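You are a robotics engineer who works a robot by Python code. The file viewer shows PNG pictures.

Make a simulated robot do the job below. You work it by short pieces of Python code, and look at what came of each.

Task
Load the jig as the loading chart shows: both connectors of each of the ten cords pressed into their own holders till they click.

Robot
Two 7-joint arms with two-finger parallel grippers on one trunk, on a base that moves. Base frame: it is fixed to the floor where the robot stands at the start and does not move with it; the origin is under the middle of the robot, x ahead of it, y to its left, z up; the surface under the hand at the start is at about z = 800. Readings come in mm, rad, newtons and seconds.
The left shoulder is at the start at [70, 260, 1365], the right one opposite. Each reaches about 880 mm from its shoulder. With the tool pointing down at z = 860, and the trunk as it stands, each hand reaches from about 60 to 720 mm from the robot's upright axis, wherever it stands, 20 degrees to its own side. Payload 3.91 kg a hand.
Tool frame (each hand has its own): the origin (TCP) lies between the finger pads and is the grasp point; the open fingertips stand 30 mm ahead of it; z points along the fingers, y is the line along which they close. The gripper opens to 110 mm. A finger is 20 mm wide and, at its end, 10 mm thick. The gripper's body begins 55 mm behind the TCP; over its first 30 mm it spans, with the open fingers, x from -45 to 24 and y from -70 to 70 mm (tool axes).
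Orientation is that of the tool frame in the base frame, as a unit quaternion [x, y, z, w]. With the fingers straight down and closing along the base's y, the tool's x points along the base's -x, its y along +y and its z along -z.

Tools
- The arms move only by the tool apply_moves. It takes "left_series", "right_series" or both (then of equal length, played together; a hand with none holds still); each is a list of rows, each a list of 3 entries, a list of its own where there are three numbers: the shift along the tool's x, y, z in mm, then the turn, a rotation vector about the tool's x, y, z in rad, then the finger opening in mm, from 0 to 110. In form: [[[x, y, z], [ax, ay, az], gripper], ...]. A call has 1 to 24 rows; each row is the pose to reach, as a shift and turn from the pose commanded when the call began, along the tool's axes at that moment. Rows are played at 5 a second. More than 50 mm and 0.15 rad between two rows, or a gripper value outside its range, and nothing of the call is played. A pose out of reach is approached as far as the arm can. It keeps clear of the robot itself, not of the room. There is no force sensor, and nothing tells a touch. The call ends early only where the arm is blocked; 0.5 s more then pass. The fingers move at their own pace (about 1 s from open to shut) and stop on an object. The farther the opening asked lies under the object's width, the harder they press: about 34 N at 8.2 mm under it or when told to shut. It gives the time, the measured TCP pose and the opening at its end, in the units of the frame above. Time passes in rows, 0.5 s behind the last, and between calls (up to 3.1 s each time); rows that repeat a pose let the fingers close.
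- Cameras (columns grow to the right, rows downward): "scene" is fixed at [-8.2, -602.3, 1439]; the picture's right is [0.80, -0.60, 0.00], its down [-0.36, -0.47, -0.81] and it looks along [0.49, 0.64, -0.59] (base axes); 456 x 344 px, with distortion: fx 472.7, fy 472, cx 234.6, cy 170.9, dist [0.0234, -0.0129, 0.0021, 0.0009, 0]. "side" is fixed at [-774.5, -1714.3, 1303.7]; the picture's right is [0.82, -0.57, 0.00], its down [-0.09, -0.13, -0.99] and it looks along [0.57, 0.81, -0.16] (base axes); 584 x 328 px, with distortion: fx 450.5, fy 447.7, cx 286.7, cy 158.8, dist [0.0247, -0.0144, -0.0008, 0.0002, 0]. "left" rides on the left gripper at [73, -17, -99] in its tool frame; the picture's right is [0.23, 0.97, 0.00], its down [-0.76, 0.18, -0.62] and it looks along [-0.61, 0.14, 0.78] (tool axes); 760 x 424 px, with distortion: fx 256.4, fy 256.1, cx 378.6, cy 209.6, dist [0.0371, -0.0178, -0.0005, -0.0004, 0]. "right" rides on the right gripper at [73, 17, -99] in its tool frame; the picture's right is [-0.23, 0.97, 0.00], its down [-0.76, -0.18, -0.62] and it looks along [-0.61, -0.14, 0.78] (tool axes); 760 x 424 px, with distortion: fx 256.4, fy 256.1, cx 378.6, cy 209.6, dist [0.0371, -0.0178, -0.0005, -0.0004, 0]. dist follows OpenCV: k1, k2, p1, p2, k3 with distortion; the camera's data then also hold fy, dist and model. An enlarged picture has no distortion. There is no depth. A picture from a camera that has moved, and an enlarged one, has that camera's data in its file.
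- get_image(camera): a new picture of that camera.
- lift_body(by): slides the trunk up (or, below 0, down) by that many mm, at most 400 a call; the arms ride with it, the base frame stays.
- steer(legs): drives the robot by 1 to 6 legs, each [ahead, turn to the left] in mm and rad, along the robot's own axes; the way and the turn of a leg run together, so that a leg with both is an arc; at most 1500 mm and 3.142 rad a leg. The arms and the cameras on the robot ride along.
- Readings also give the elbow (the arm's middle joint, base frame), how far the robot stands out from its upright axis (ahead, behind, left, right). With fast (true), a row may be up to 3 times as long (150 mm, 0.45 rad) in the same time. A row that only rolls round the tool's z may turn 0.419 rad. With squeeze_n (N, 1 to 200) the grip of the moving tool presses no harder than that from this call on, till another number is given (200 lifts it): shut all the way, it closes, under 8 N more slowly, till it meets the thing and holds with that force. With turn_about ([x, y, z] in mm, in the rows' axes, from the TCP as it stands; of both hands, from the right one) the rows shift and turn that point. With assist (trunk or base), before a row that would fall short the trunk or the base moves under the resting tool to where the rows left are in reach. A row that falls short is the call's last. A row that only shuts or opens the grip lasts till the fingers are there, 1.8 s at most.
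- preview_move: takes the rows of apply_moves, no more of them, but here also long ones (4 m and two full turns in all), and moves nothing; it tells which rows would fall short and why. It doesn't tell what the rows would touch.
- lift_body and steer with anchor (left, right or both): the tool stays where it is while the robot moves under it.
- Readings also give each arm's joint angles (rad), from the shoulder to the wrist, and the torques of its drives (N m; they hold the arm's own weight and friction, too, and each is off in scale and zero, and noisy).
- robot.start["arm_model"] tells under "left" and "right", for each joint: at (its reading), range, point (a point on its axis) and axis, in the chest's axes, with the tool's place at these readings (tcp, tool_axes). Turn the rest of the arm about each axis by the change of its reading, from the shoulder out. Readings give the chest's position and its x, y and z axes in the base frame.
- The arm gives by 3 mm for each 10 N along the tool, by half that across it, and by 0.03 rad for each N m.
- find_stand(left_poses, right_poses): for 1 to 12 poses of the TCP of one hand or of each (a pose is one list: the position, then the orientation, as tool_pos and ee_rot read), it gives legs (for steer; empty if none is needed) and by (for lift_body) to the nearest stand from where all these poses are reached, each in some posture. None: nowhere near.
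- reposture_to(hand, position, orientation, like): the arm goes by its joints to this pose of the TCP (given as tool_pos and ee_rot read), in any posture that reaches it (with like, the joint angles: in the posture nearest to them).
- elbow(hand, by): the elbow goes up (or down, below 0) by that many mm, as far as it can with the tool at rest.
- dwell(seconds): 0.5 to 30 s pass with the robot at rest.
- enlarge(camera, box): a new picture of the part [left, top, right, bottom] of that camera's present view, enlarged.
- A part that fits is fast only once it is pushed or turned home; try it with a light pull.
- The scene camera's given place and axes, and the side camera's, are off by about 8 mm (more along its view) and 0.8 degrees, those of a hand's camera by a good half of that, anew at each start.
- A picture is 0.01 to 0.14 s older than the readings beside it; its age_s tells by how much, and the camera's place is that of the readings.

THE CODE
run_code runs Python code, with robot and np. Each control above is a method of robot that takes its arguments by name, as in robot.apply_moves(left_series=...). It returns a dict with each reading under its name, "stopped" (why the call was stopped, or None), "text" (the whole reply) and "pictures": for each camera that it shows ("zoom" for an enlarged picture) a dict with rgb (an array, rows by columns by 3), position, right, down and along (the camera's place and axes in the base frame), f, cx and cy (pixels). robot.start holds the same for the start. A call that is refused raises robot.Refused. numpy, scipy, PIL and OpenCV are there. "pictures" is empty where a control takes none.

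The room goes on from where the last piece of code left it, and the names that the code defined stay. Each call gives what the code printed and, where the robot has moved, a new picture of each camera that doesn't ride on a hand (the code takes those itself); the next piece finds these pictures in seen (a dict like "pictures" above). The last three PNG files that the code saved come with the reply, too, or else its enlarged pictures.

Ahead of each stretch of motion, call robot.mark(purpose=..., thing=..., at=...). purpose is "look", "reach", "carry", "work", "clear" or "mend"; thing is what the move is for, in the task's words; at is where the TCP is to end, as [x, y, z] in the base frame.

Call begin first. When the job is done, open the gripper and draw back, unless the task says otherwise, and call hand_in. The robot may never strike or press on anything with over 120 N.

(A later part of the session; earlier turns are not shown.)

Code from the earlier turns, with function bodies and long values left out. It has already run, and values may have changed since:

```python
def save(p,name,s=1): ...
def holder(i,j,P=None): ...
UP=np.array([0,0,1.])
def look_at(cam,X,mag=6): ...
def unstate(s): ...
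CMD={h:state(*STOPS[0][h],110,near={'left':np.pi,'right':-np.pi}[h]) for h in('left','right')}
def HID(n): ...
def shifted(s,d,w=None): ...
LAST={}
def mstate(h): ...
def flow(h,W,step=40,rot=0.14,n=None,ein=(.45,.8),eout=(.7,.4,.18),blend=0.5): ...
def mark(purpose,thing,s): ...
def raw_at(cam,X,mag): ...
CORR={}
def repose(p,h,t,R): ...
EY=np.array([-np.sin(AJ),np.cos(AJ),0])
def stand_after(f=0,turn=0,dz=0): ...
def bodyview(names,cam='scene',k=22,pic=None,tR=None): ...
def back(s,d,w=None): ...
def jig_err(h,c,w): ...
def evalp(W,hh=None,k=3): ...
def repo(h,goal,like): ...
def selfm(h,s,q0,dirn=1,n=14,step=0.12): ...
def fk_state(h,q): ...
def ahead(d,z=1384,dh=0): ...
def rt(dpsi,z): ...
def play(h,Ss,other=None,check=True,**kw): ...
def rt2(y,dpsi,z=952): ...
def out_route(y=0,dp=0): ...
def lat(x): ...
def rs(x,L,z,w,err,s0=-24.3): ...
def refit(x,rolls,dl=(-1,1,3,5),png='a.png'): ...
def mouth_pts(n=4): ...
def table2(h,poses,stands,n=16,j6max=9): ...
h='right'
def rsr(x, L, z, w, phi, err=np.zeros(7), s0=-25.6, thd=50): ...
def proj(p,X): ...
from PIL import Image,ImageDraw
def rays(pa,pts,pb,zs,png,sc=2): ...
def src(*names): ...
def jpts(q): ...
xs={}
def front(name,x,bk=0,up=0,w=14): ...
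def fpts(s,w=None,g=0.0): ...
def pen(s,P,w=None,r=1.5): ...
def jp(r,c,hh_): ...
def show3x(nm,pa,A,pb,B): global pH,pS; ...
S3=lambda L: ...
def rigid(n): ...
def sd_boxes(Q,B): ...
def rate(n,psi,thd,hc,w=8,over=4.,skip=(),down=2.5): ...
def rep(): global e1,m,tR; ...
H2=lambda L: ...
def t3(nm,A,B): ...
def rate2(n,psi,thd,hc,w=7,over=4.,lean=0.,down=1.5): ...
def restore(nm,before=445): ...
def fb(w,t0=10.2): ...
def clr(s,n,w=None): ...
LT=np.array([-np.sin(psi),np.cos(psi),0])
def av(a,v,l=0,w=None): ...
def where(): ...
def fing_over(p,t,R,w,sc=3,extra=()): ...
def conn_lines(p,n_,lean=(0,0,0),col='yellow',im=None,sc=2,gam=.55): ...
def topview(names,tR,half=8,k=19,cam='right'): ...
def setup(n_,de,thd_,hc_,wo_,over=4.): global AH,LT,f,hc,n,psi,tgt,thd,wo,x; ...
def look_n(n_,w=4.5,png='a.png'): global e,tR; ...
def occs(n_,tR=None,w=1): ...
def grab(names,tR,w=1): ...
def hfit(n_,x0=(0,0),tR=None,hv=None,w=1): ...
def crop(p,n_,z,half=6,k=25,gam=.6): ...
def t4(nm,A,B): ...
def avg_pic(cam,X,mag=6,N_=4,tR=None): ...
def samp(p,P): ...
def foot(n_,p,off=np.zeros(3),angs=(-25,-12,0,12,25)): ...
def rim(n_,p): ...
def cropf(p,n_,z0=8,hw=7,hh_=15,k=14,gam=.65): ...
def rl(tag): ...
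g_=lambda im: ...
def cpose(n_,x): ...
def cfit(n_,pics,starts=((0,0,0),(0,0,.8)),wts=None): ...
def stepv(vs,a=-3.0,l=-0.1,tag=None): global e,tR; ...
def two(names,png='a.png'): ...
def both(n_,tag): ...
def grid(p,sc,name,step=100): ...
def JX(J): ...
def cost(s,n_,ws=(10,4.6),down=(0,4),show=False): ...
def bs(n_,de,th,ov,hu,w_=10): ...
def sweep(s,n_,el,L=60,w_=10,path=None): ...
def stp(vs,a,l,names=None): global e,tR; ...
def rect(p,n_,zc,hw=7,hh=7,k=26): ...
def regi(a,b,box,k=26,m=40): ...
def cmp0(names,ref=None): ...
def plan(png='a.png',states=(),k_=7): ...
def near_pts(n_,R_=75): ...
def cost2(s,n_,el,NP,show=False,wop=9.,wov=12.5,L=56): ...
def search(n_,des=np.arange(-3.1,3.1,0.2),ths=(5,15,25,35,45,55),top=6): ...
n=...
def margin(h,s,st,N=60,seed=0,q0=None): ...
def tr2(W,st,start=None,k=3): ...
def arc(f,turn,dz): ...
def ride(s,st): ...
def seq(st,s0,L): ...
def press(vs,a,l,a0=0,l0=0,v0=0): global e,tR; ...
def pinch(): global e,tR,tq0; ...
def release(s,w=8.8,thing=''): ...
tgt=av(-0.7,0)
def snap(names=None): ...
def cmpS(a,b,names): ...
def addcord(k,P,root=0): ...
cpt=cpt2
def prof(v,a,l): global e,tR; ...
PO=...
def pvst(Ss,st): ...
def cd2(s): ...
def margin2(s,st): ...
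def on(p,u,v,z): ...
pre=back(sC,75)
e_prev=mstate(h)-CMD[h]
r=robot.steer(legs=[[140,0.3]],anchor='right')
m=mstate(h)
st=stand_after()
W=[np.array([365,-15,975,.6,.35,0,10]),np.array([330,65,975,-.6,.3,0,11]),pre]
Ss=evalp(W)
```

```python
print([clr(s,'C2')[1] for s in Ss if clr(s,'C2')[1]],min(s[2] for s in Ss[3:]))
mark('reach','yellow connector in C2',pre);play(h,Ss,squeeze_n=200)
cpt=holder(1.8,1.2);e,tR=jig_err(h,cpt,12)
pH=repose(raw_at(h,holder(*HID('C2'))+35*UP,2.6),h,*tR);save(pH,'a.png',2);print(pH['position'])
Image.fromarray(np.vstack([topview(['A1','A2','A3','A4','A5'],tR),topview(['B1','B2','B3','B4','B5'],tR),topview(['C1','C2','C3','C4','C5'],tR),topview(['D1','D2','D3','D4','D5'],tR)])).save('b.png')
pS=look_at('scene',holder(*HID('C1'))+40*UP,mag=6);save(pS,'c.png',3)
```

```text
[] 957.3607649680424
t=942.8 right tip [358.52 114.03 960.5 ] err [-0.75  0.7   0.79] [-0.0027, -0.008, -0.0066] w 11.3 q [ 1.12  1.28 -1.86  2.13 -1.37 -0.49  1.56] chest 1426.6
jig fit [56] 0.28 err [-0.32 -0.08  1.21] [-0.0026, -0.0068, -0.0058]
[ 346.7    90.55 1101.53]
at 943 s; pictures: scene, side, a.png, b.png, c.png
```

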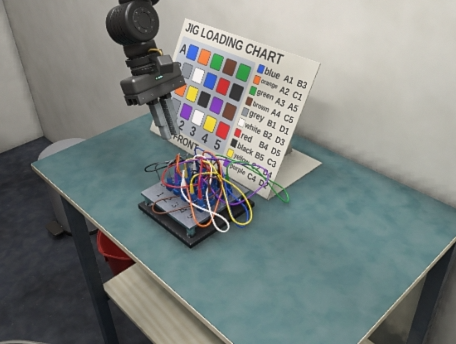

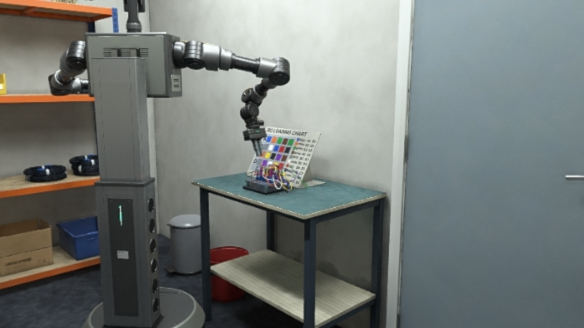

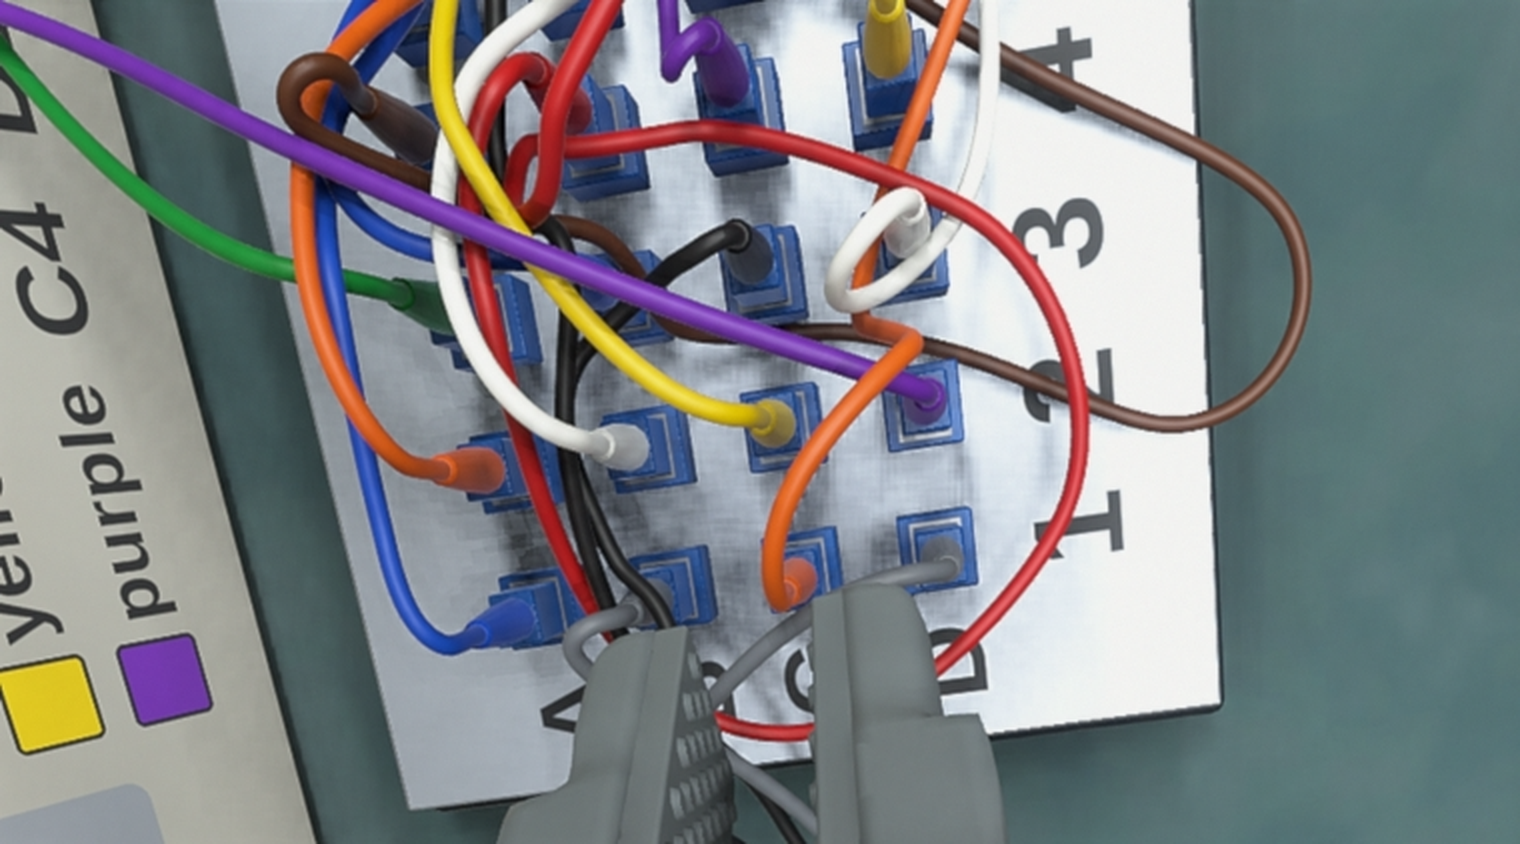

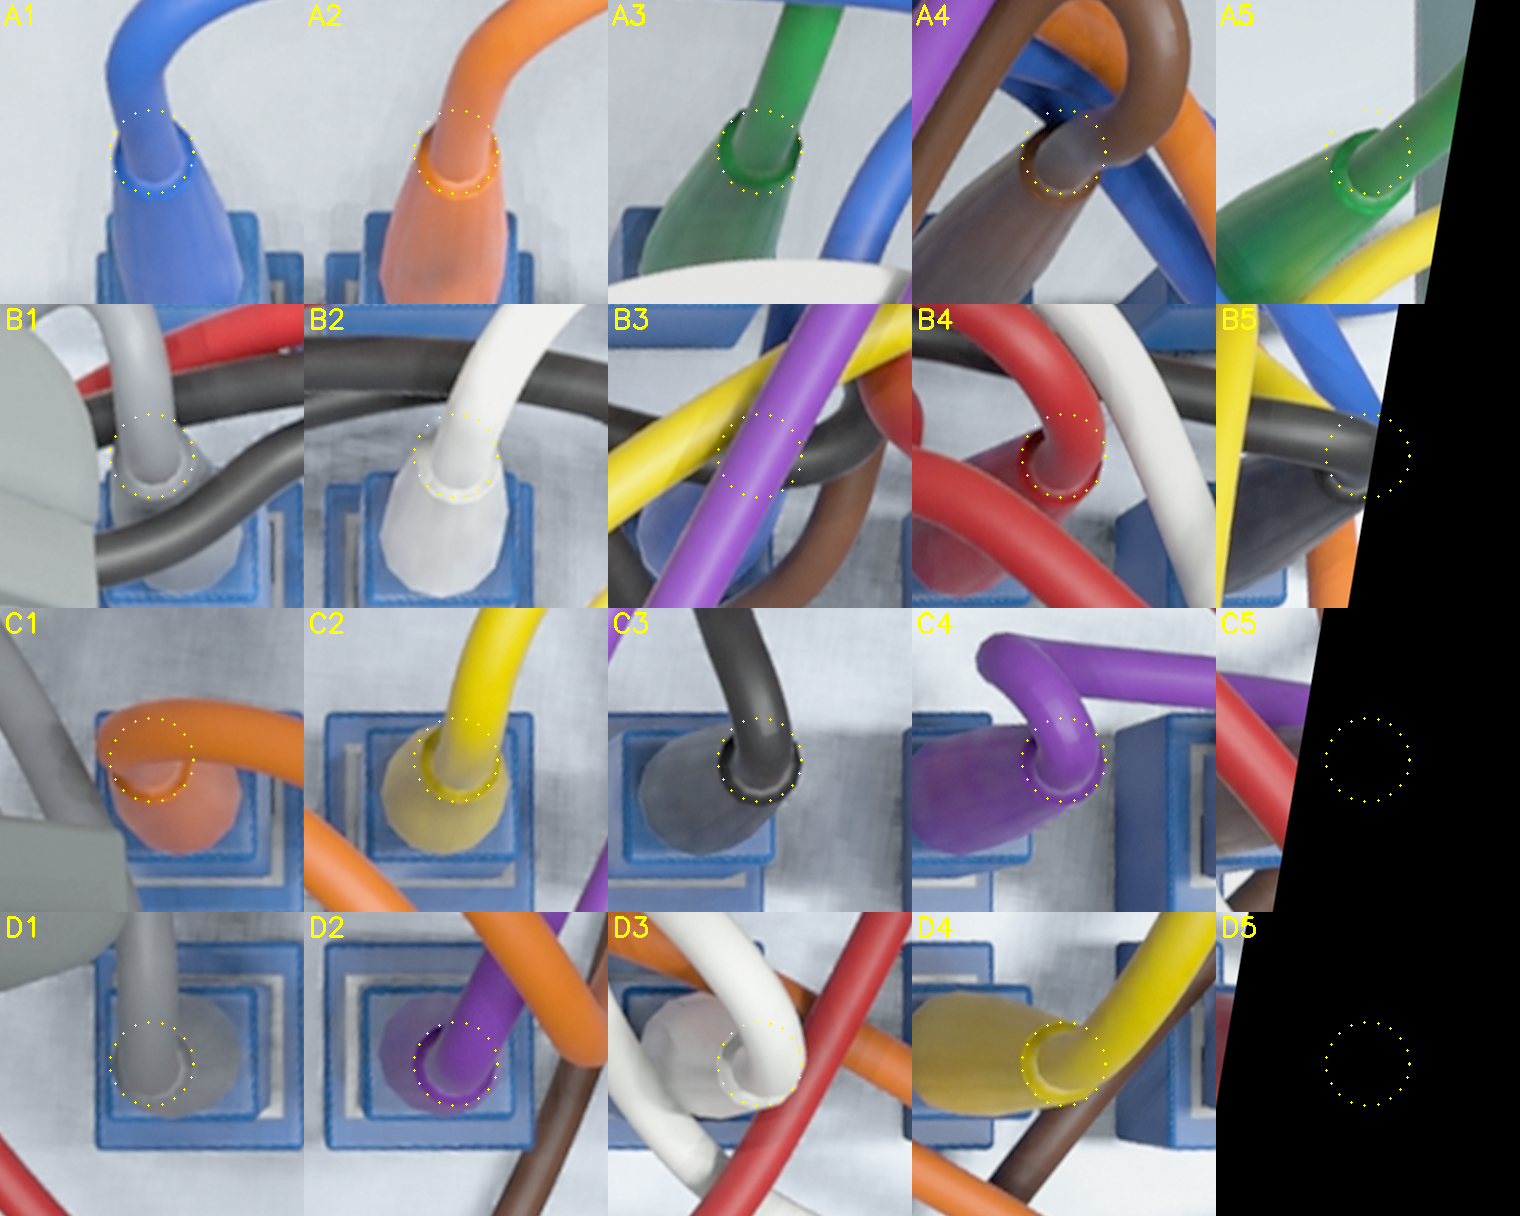

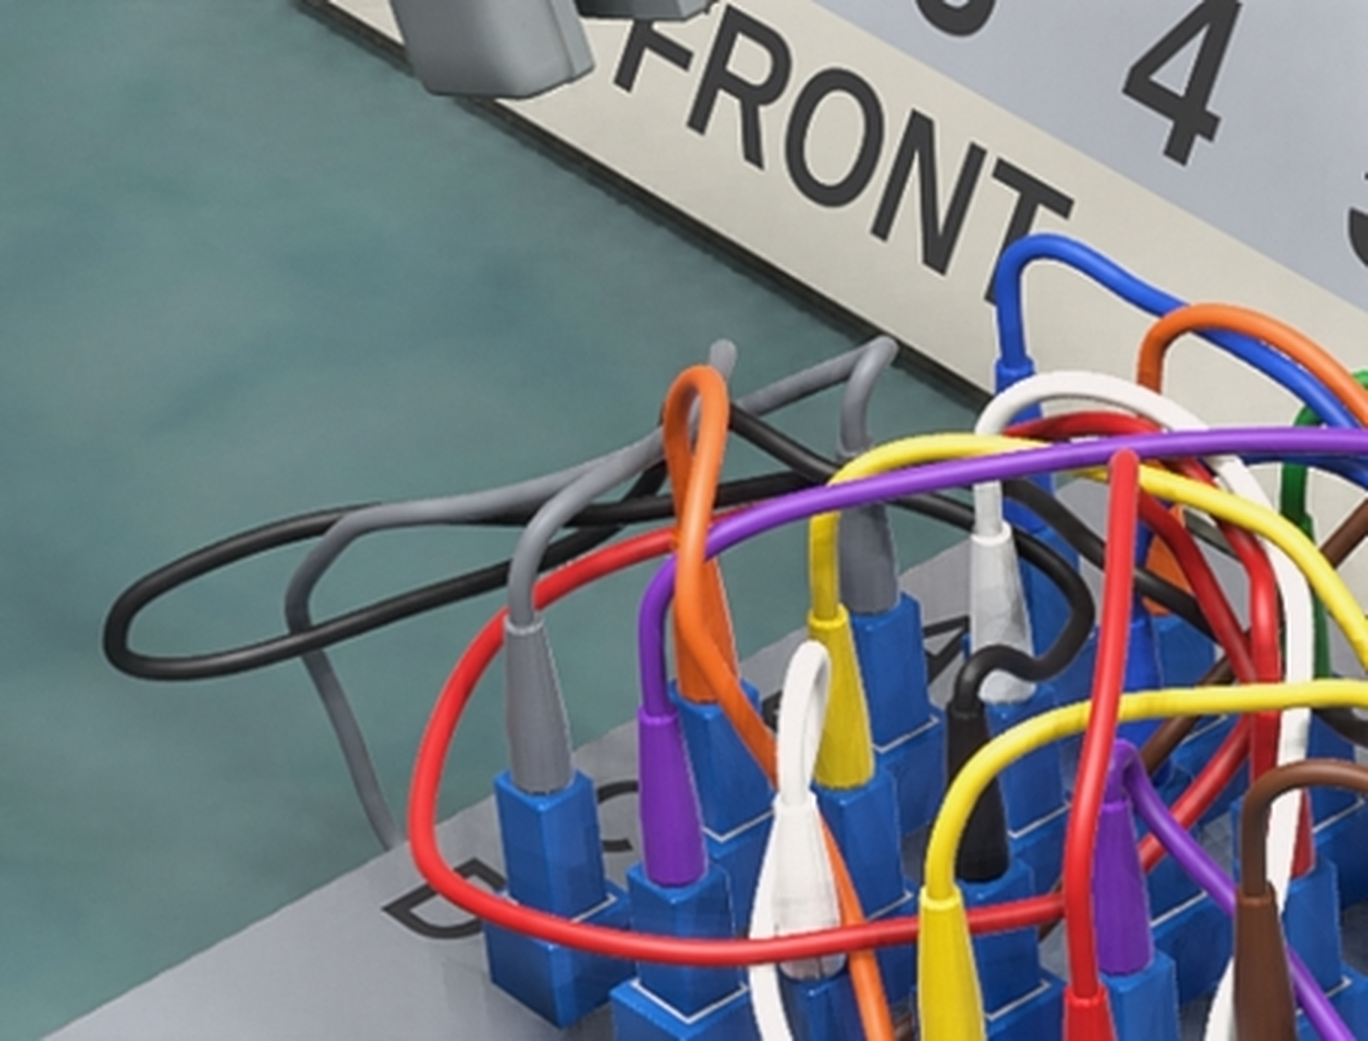

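```python
xs['C2']=np.array([0,0,.55]);setup('C2',-1.5,20,33.5-5.2*np.tan(np.radians(20)),12,5.2)
ef=e.copy();ef[3:]=0
def bk(k,l=0,w=None):
    s=shifted(back(tgt,k),l*LT)
    if w is not None: s[6]=w
    return s
for k in(50,40,30,20,10,0): print(k,clr(bk(k,-3.5,12.5),n),clr(bk(k,0,9.5),n))
Ss=flow(h,[bk(47,-3.5,12.5)-ef]);mark('reach','yellow connector in C2',tgt);play(h,Ss)
e,tR=jig_err(h,cpt,12.5);d=where();print('wanted a %.1f v %.1f'%(47*np.sin(tgt[4]),47*np.cos(tgt[4])))
pH=repose(raw_at(h,holder(*HID('C2'))+50*UP+12*EY,4),h,*tR);save(pH,'a.png',2)
pS=look_at('scene',holder(*HID('C1'))+50*UP,mag=6);save(pS,'b.png',3)
```

```text
50 ({}, {}) ({}, {})
40 ({}, {}) ({}, {})
30 ({}, {'orange': -0.5}) ({}, {'orange': -2.7})
20 ({}, {'pD2': -0.5, 'orange': -0.5, 'gD1': -0.3}) ({}, {'orange': -2.7, 'gD1': -0.3})
10 ({'D2': 3.6, 'C1': 3.9}, {'yC2': -0.3, 'pD2': -0.5, 'orange': -0.5, 'gD1': -0.3}) ({'C1': 4.5}, {'orange': -2.7, 'gD1': -0.3})
0 ({'D2': 1.4, 'C1': 3.9}, {'yC2': -0.3, 'pD2': -0.5, 'orange': -0.5, 'gD1': -0.3}) ({'C1': 4.5}, {'orange': -2.7, 'gD1': -0.3})
t=944.4 right tip [357.15 102.64 932.24] err [-0.86 -0.98  0.05] [-0.0025, -0.005, -0.0056] w 12.3 q [ 1.05  1.27 -1.87  2.06 -1.27 -0.54  1.49] chest 1426.6
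jig fit [30] 0.14 err [-0.82 -0.75  0.86] [-0.0019, -0.005, -0.0051]
tool at a 15.52 v 43.82 left -4.12
wanted a 16.1 v 44.2
at 944 s; pictures: scene, side, a.png, b.png
```

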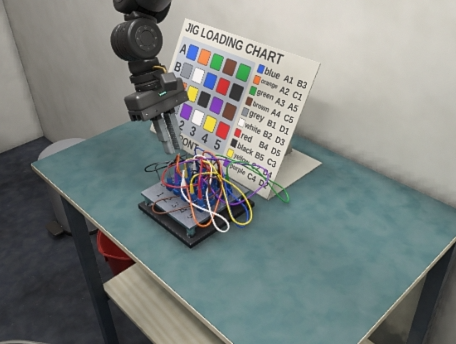

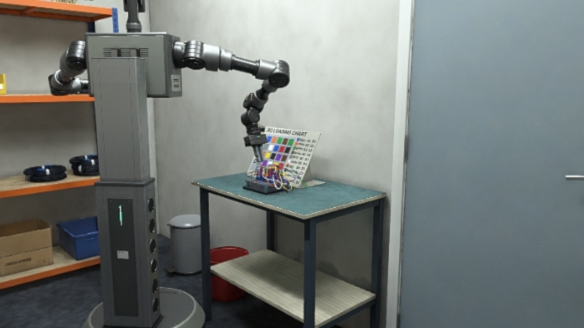

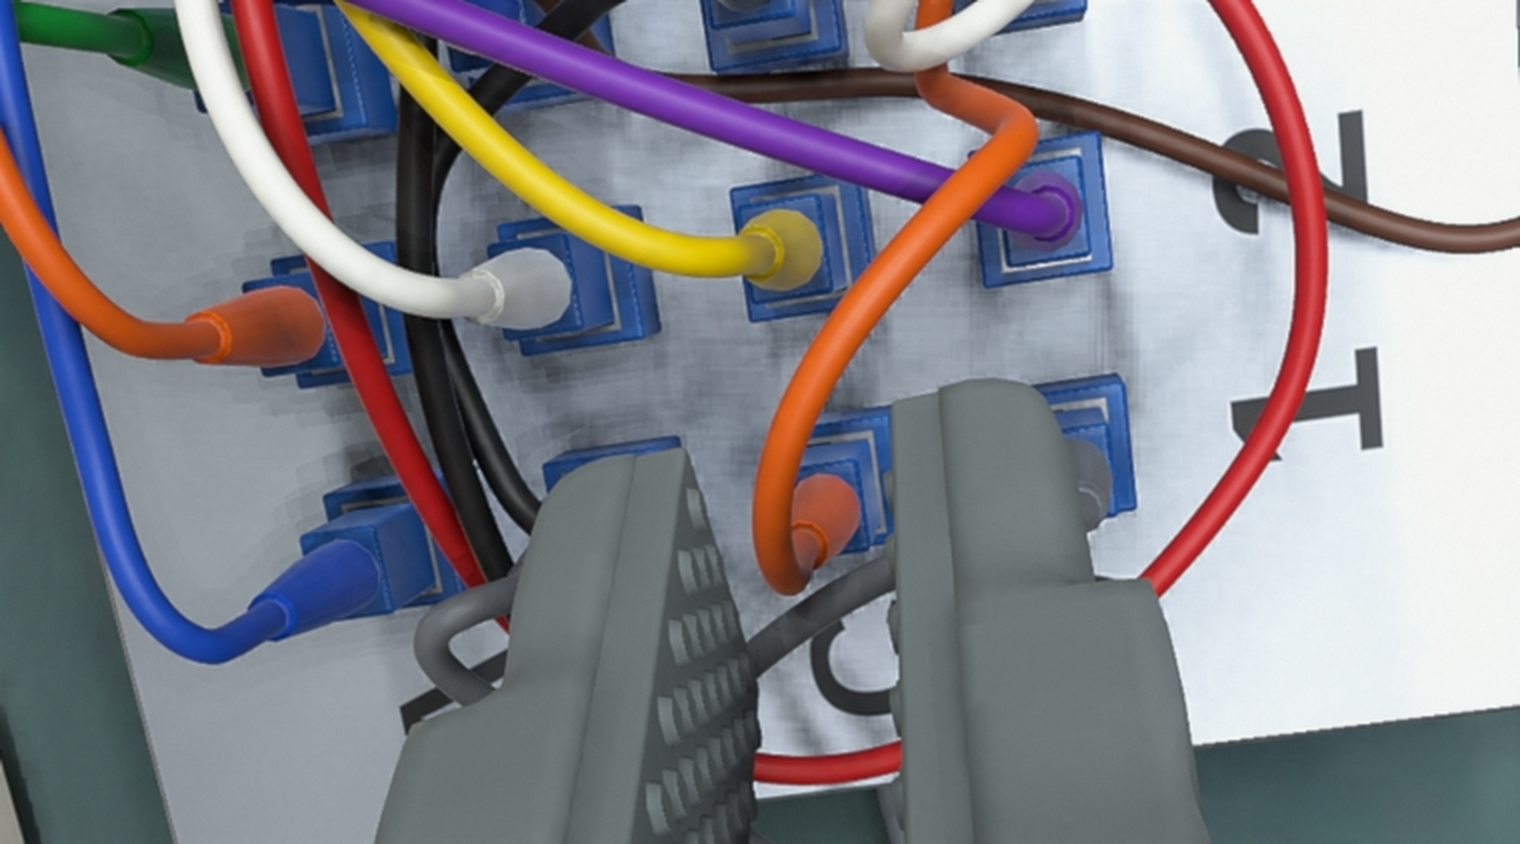

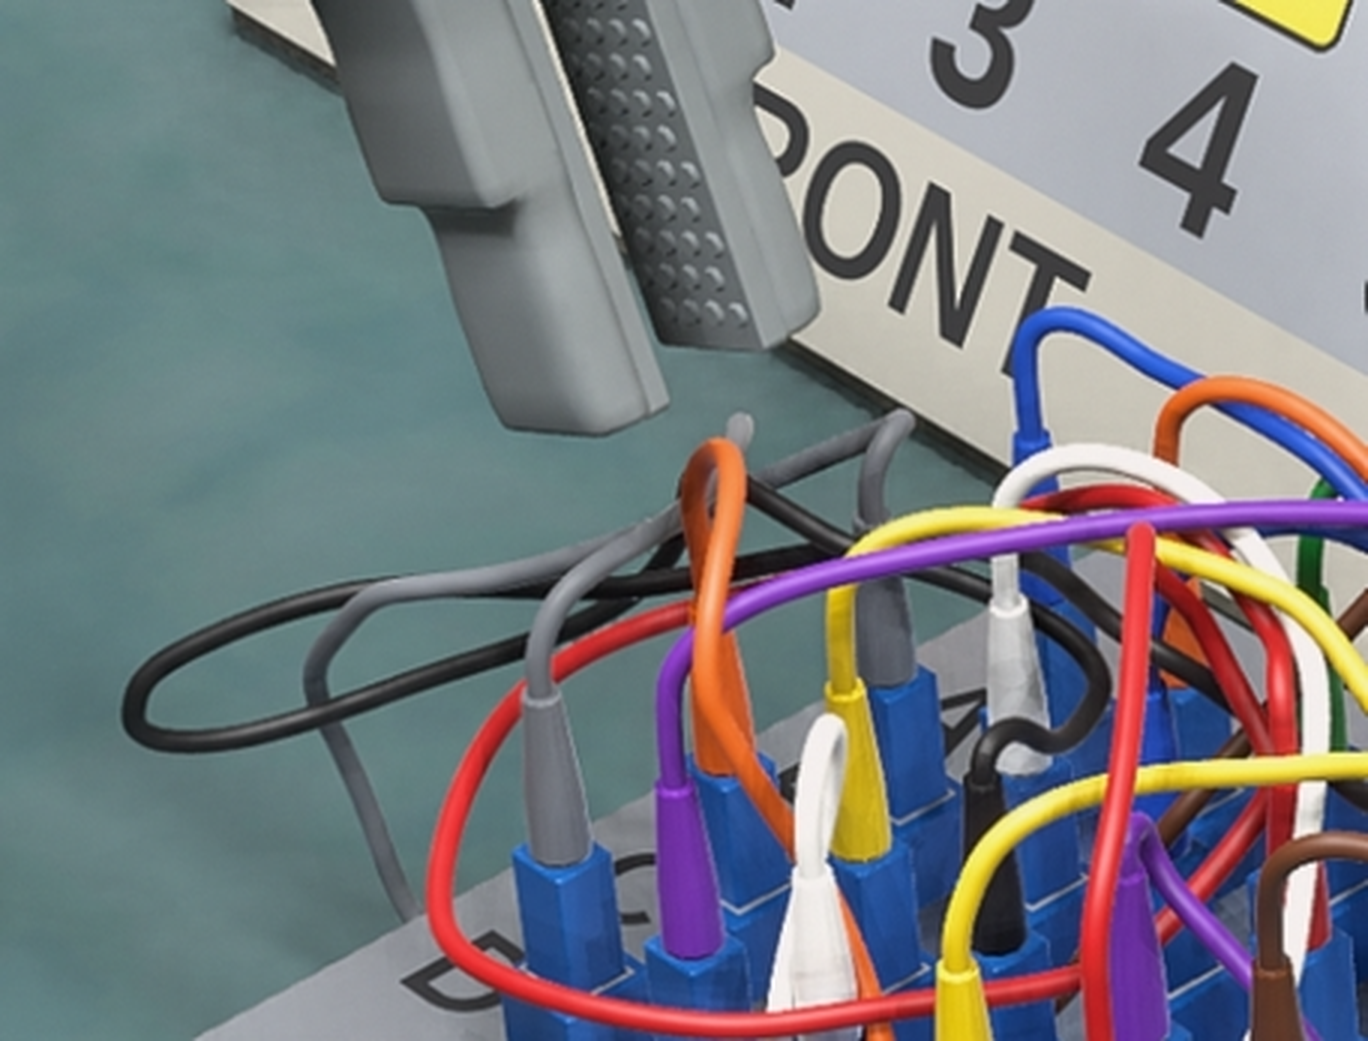

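```python
ef=e.copy();ef[3:]=0
Ss=[bk(42,-2.6,12.5),bk(35,-2.6,12.5),bk(28,-2.5,12.5),bk(22,-1.6,12),bk(17,-.6,11),bk(13,0,9.6)];play(h,[s-ef for s in Ss],check=False)
e,tR=jig_err(h,cpt,9.6);d=where();print('wanted a %.1f v %.1f'%(13*np.sin(tgt[4]),13*np.cos(tgt[4])))
NT=['C2','C1','D2','B2','D1'];TV=[topview(NT,tR)];BV=[bodyview([n])];Image.fromarray(TV[0]).save('c.png')
pH=repose(raw_at(h,holder(*HID('C2'))+40*UP+6*EY,4),h,*tR);save(pH,'a.png',2)
pS=look_at('scene',holder(*HID('C1'))+45*UP,mag=6);save(pS,'b.png',3)
```

```text
t=946.3 right tip [363.07  93.87 900.65] err [-1.19  0.28  0.06] [-0.0019, -0.0029, -0.0078] w 8.3 q [ 1.02  1.25 -1.94  1.95 -1.14 -0.55  1.39] chest 1426.7
jig fit [28] 0.16 err [-0.85  1.11  1.07] [-0.0014, -0.0027, -0.0077]
tool at a 6.27 v 12.42 left 0.33
wanted a 4.4 v 12.2
at 946 s; pictures: scene, side, c.png, a.png, b.png
```

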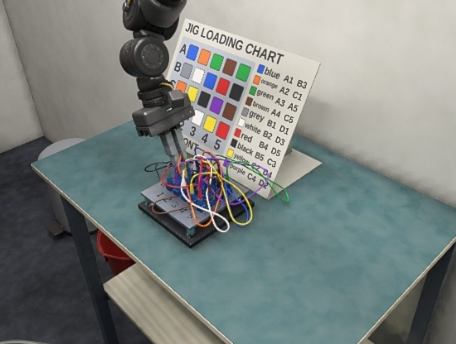

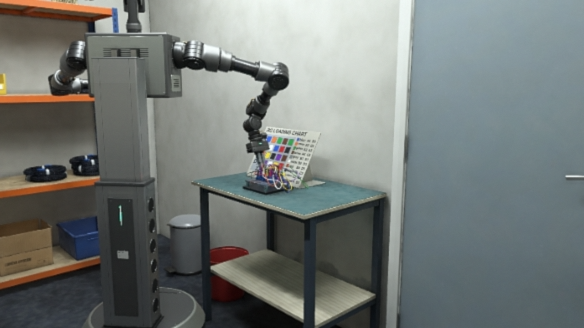

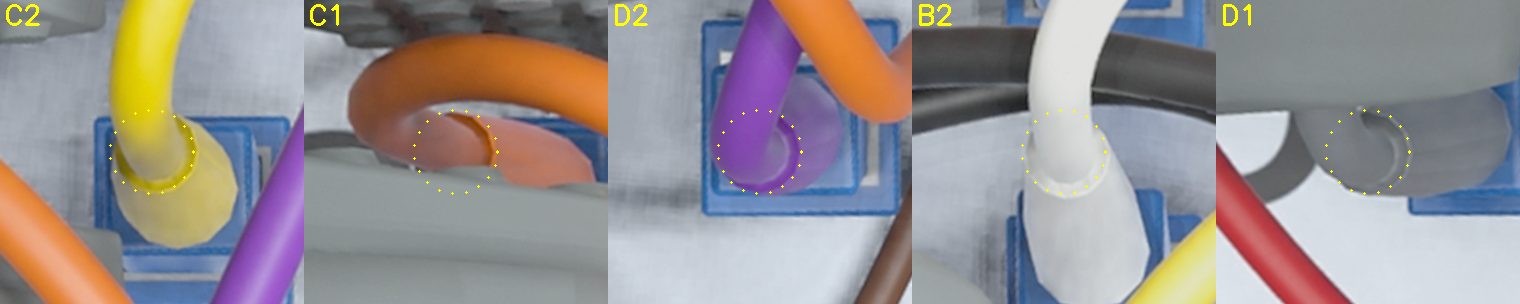

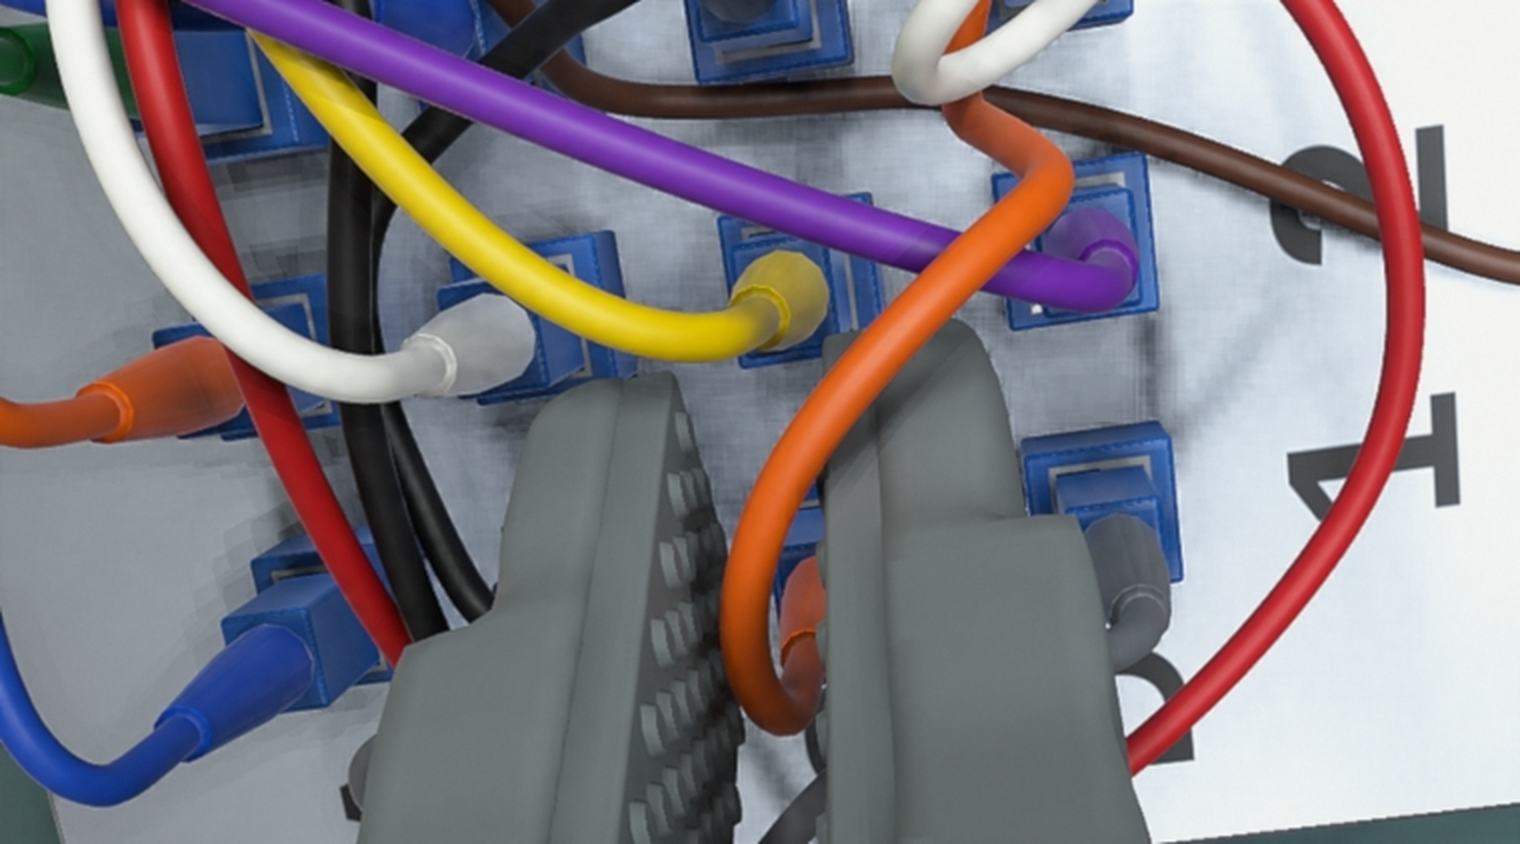

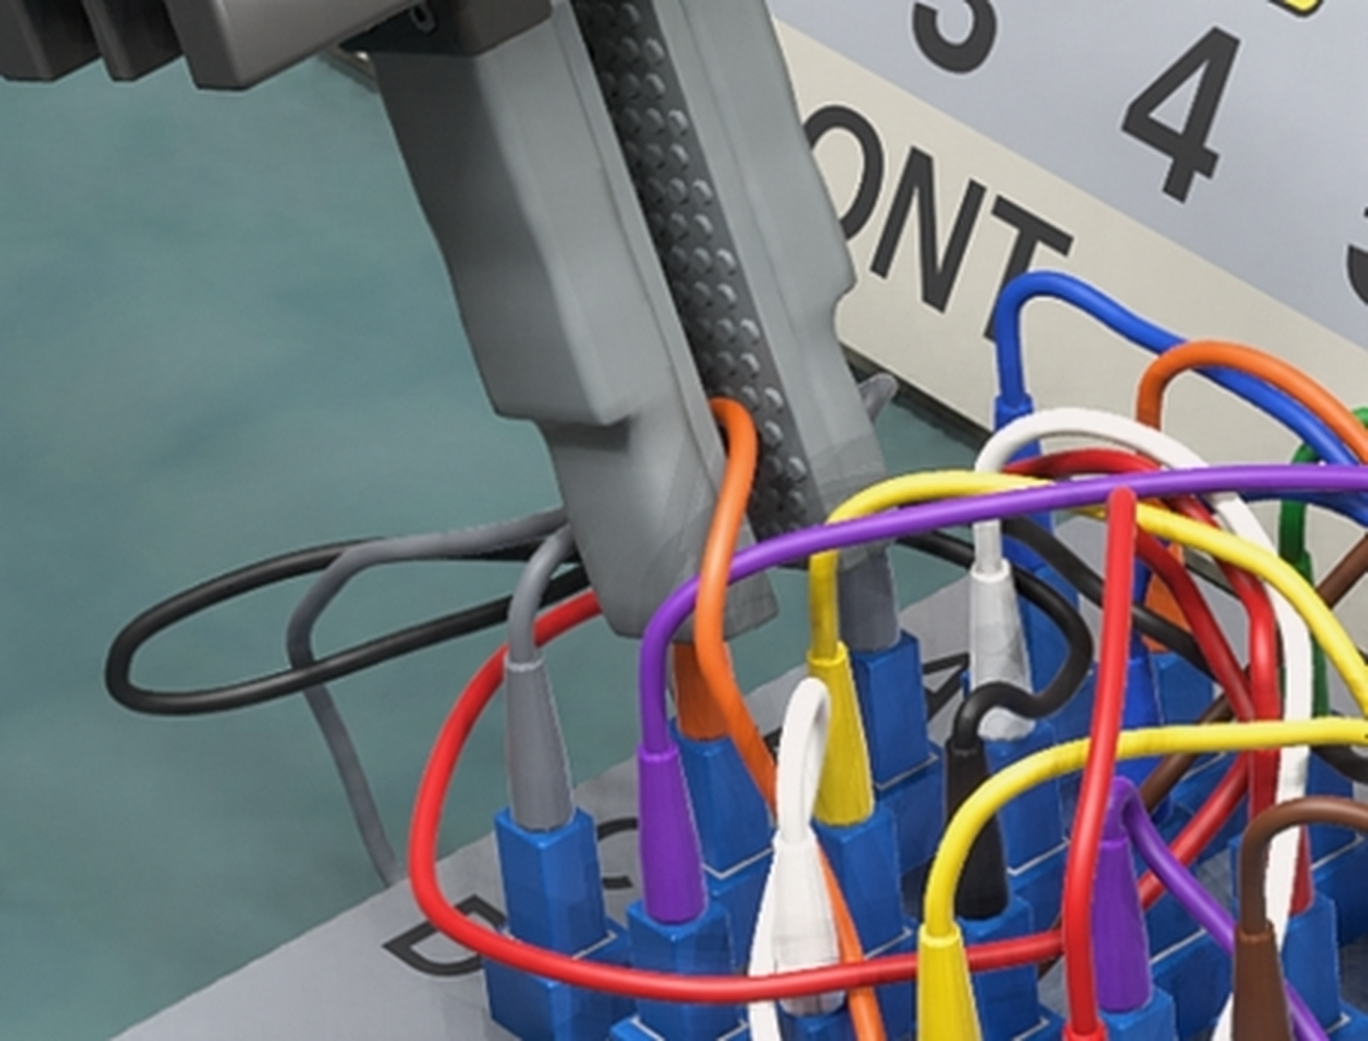

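```python
ef=e.copy();ef[3:]=0
Ss=[av(3.5,8,0,9.6),av(1.3,3.5,0,9.6),av(0,.5,0,9.6),av(0,0,0,9.6)];play(h,[s-ef for s in Ss],check=False)
e,tR=jig_err(h,cpt,8.3);d=where();tq0=np.array(LAST[h+'_joint torques'])
TV.append(topview(NT,tR));BV.append(bodyview([n]));Image.fromarray(np.vstack(TV)).save('c.png')
pH=repose(raw_at(h,holder(*HID('C2'))+40*UP+6*EY,4),h,*tR);save(pH,'a.png',2)
Image.fromarray(np.hstack(BV+[bodyview(['C1','D1'])])).save('b.png')
```

```text
t=947.4 right tip [364.68  87.82 888.93] err [-0.5   0.44  0.76] [-0.0017, -0.0028, -0.0091] w 8.3 q [ 0.98  1.24 -1.94  1.91 -1.08 -0.55  1.35] chest 1426.7
jig fit [25] 0.13 err [-0.36  1.18  0.88] [-0.0013, -0.0026, -0.0092]
tool at a -0.03 v -0.19 left 0.50
at 947 s; pictures: scene, side, c.png, a.png, b.png
```

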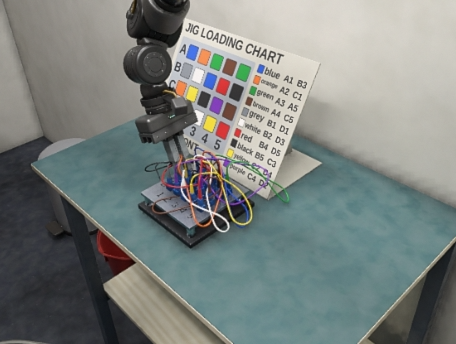

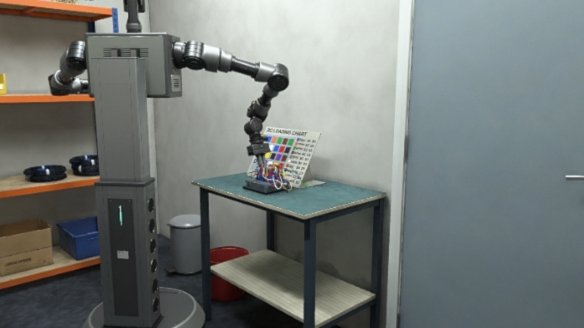

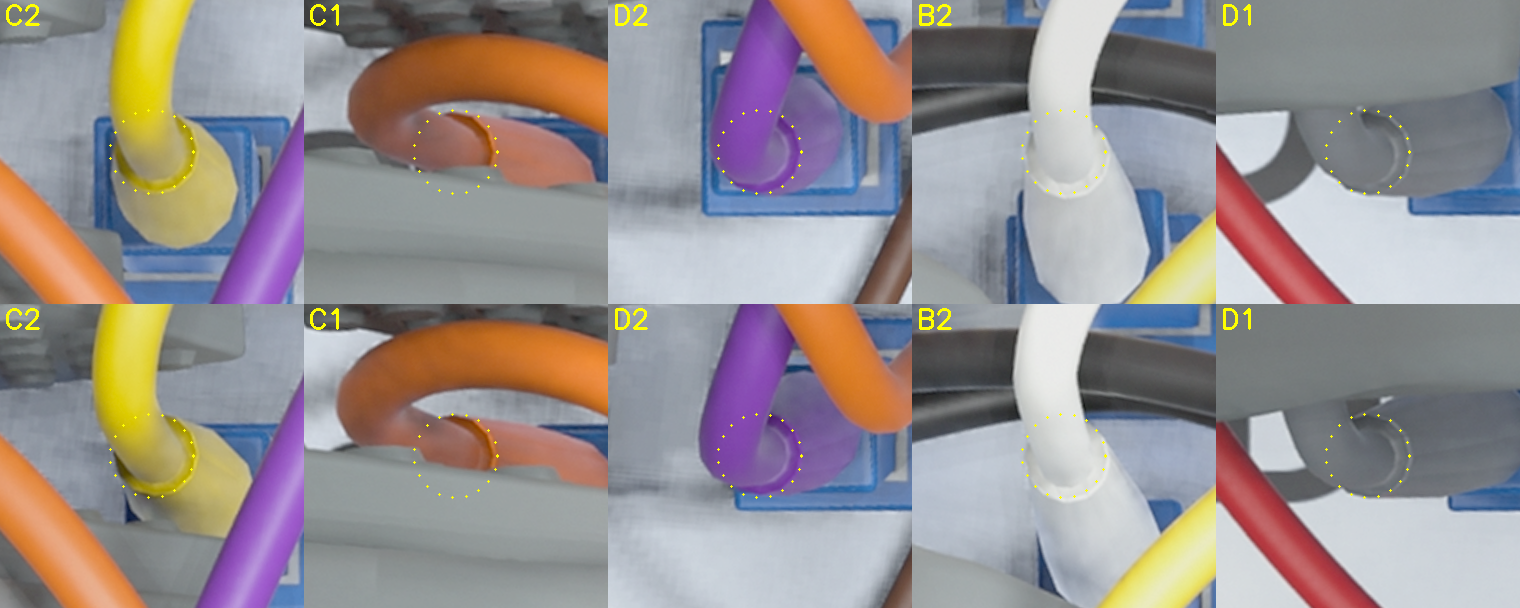

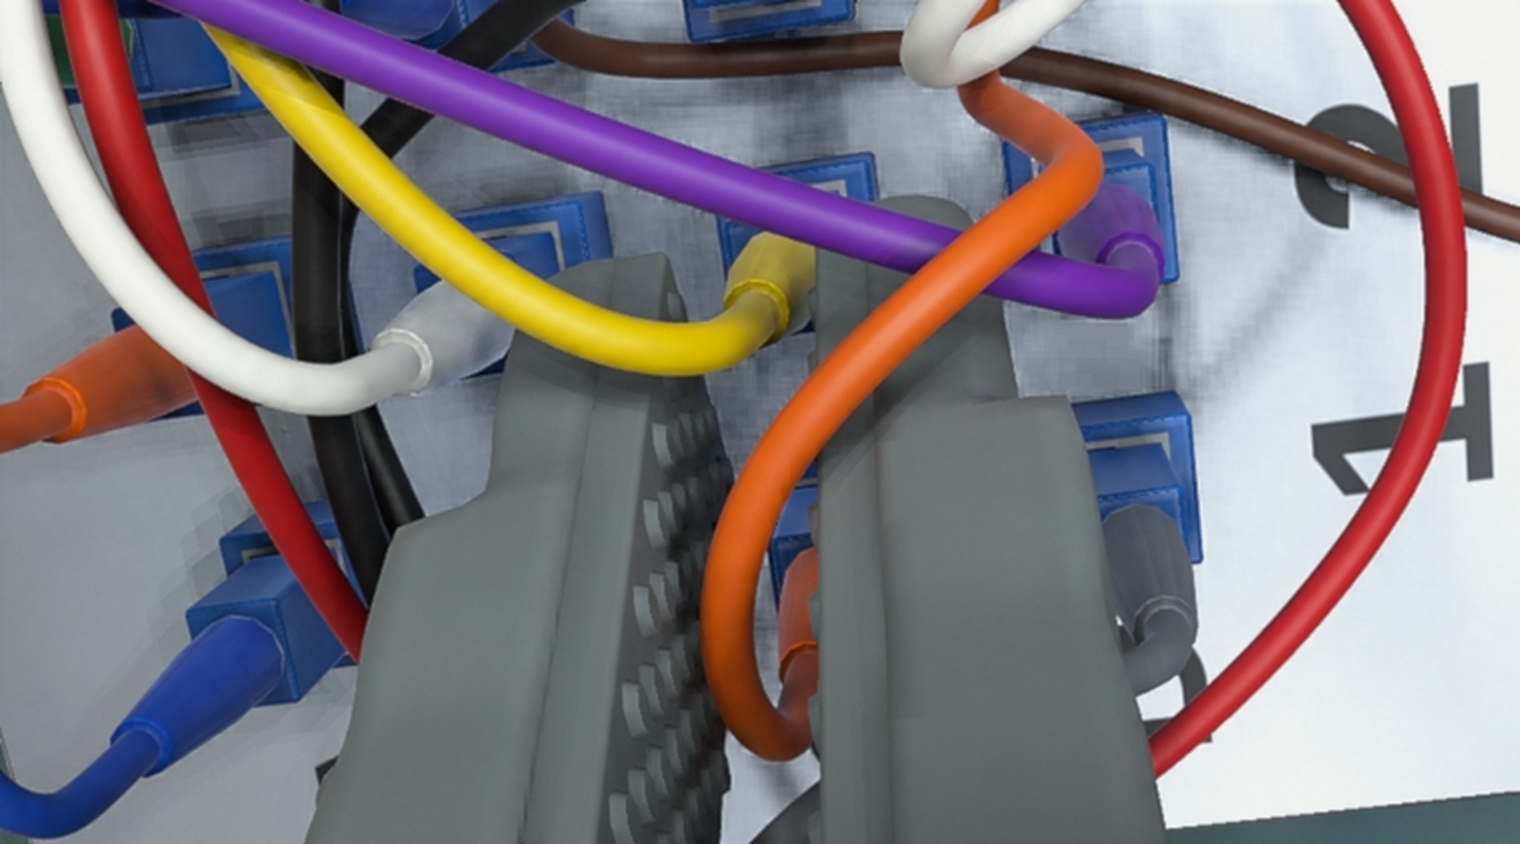

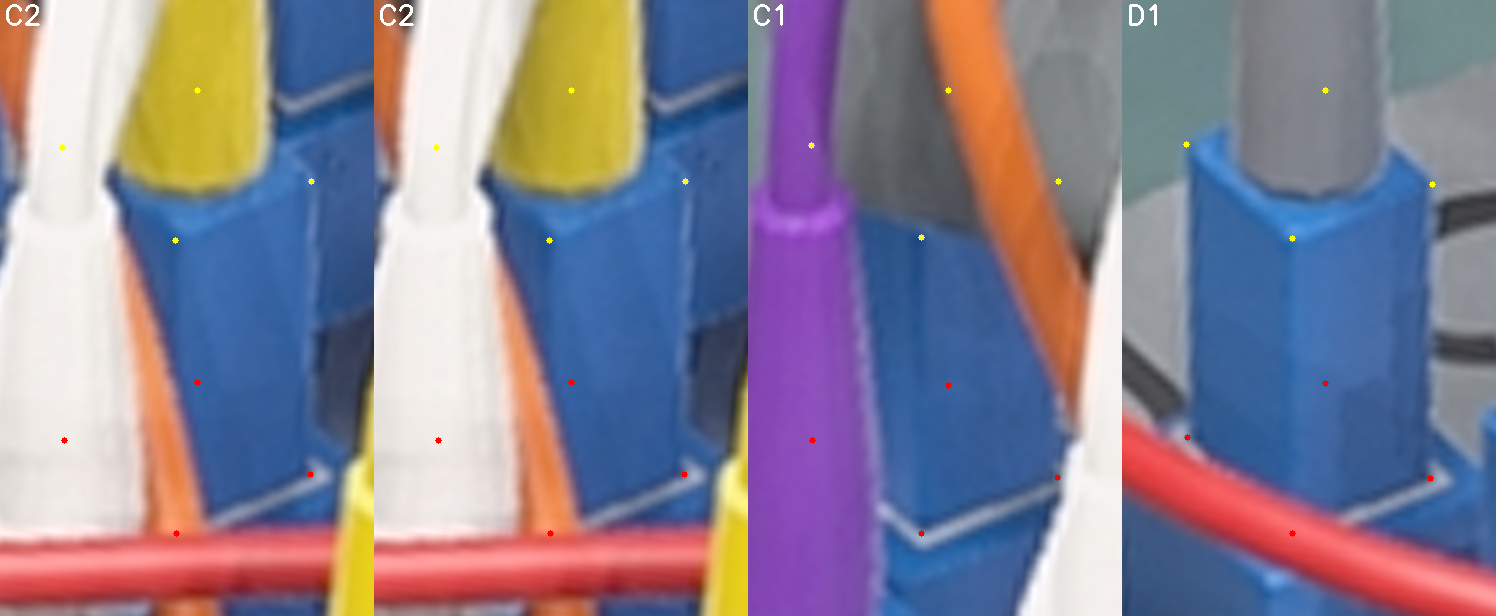

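```python
for f in ['setup','av','where','press','prof','release','bk','play','jig_err','force','bodyview','foot','flow','bs','mark']:
    try: src(f)
    except Exception as ex: print(f,ex)
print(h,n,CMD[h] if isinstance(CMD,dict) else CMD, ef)
```

```text
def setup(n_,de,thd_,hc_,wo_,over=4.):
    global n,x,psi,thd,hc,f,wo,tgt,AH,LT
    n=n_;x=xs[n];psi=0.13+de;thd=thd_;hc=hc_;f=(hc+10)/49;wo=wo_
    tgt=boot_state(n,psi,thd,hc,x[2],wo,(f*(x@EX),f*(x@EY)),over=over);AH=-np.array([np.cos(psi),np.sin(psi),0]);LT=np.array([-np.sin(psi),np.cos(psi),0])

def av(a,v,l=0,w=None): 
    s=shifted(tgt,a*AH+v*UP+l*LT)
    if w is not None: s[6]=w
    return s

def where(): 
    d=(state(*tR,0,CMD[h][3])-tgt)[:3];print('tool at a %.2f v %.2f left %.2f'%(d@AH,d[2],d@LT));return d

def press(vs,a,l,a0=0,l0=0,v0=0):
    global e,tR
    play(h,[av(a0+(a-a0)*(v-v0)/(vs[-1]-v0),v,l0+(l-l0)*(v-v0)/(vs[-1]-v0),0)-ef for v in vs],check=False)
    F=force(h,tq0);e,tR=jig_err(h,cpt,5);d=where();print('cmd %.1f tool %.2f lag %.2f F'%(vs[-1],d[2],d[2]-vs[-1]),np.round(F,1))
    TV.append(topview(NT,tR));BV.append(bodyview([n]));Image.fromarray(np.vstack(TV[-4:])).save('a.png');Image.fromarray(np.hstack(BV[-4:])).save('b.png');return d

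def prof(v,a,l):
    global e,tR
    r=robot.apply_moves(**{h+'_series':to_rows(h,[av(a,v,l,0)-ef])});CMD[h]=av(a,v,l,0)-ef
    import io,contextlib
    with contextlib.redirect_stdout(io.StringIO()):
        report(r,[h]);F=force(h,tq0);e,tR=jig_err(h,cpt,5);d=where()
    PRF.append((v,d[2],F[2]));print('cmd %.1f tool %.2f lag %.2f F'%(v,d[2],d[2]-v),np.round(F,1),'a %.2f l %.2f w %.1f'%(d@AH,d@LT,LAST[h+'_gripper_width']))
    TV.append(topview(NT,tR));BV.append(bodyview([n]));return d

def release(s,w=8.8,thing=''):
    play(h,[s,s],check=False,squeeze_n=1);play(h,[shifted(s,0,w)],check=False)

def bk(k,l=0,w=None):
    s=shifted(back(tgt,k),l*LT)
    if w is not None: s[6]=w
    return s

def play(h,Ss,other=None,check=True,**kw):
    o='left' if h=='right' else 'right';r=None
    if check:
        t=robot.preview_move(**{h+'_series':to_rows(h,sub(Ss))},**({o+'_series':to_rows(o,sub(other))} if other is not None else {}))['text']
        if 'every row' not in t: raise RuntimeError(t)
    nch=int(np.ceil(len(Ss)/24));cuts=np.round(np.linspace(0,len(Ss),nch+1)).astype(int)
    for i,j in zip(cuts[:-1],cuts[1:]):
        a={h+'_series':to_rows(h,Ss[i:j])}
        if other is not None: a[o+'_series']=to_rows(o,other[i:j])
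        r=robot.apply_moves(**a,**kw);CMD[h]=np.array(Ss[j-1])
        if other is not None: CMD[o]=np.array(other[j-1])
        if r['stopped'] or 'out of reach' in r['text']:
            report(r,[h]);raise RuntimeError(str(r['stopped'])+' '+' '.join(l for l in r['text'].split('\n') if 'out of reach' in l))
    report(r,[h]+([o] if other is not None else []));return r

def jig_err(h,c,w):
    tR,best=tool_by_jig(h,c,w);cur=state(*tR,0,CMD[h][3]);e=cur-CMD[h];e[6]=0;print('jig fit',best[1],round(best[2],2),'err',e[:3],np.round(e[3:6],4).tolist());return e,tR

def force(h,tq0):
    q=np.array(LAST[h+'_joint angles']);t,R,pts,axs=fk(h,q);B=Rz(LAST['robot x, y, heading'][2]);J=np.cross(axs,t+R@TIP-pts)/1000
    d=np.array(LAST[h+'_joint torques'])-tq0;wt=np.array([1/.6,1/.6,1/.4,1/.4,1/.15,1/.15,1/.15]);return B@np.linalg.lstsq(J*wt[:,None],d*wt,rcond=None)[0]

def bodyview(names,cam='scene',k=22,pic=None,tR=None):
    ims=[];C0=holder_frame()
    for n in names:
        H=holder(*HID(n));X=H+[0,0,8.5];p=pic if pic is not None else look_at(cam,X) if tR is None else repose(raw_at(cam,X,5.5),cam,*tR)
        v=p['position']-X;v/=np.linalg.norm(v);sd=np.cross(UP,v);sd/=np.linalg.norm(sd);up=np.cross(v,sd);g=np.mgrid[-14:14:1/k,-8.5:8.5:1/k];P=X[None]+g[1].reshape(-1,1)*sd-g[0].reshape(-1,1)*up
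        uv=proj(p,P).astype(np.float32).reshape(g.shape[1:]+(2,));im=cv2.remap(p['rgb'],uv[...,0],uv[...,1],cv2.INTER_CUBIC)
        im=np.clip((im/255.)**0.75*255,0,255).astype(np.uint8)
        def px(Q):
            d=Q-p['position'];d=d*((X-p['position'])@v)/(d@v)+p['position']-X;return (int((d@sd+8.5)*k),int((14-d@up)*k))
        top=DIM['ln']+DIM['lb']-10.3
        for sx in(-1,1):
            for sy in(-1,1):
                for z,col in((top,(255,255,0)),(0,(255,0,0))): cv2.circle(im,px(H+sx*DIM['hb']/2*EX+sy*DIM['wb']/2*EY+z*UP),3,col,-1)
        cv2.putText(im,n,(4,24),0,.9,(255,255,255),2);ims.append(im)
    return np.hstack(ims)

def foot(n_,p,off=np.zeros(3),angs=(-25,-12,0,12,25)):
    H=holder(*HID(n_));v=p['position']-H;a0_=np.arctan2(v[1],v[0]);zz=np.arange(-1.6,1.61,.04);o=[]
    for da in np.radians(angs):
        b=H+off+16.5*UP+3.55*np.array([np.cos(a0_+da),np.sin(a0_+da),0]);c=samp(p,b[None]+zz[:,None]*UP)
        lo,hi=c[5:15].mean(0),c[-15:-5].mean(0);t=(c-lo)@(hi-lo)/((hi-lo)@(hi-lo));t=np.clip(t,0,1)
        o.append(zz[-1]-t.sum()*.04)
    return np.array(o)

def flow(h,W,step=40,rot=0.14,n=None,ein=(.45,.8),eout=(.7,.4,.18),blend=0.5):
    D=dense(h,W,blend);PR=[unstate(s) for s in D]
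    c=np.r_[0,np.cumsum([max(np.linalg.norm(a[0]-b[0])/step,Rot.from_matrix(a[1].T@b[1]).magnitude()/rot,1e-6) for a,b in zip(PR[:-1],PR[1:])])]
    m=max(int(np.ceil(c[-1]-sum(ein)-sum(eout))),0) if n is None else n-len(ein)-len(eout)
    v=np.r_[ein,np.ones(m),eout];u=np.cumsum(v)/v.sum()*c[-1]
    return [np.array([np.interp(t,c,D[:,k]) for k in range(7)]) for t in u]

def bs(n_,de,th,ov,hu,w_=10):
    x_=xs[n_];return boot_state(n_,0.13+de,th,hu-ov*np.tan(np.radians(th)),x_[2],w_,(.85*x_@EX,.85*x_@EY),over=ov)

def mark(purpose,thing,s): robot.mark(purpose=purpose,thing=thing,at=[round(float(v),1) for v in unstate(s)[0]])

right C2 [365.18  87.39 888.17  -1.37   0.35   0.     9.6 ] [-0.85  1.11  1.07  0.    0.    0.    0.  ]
at 947 s; pictures: none, as the robot has not moved
```

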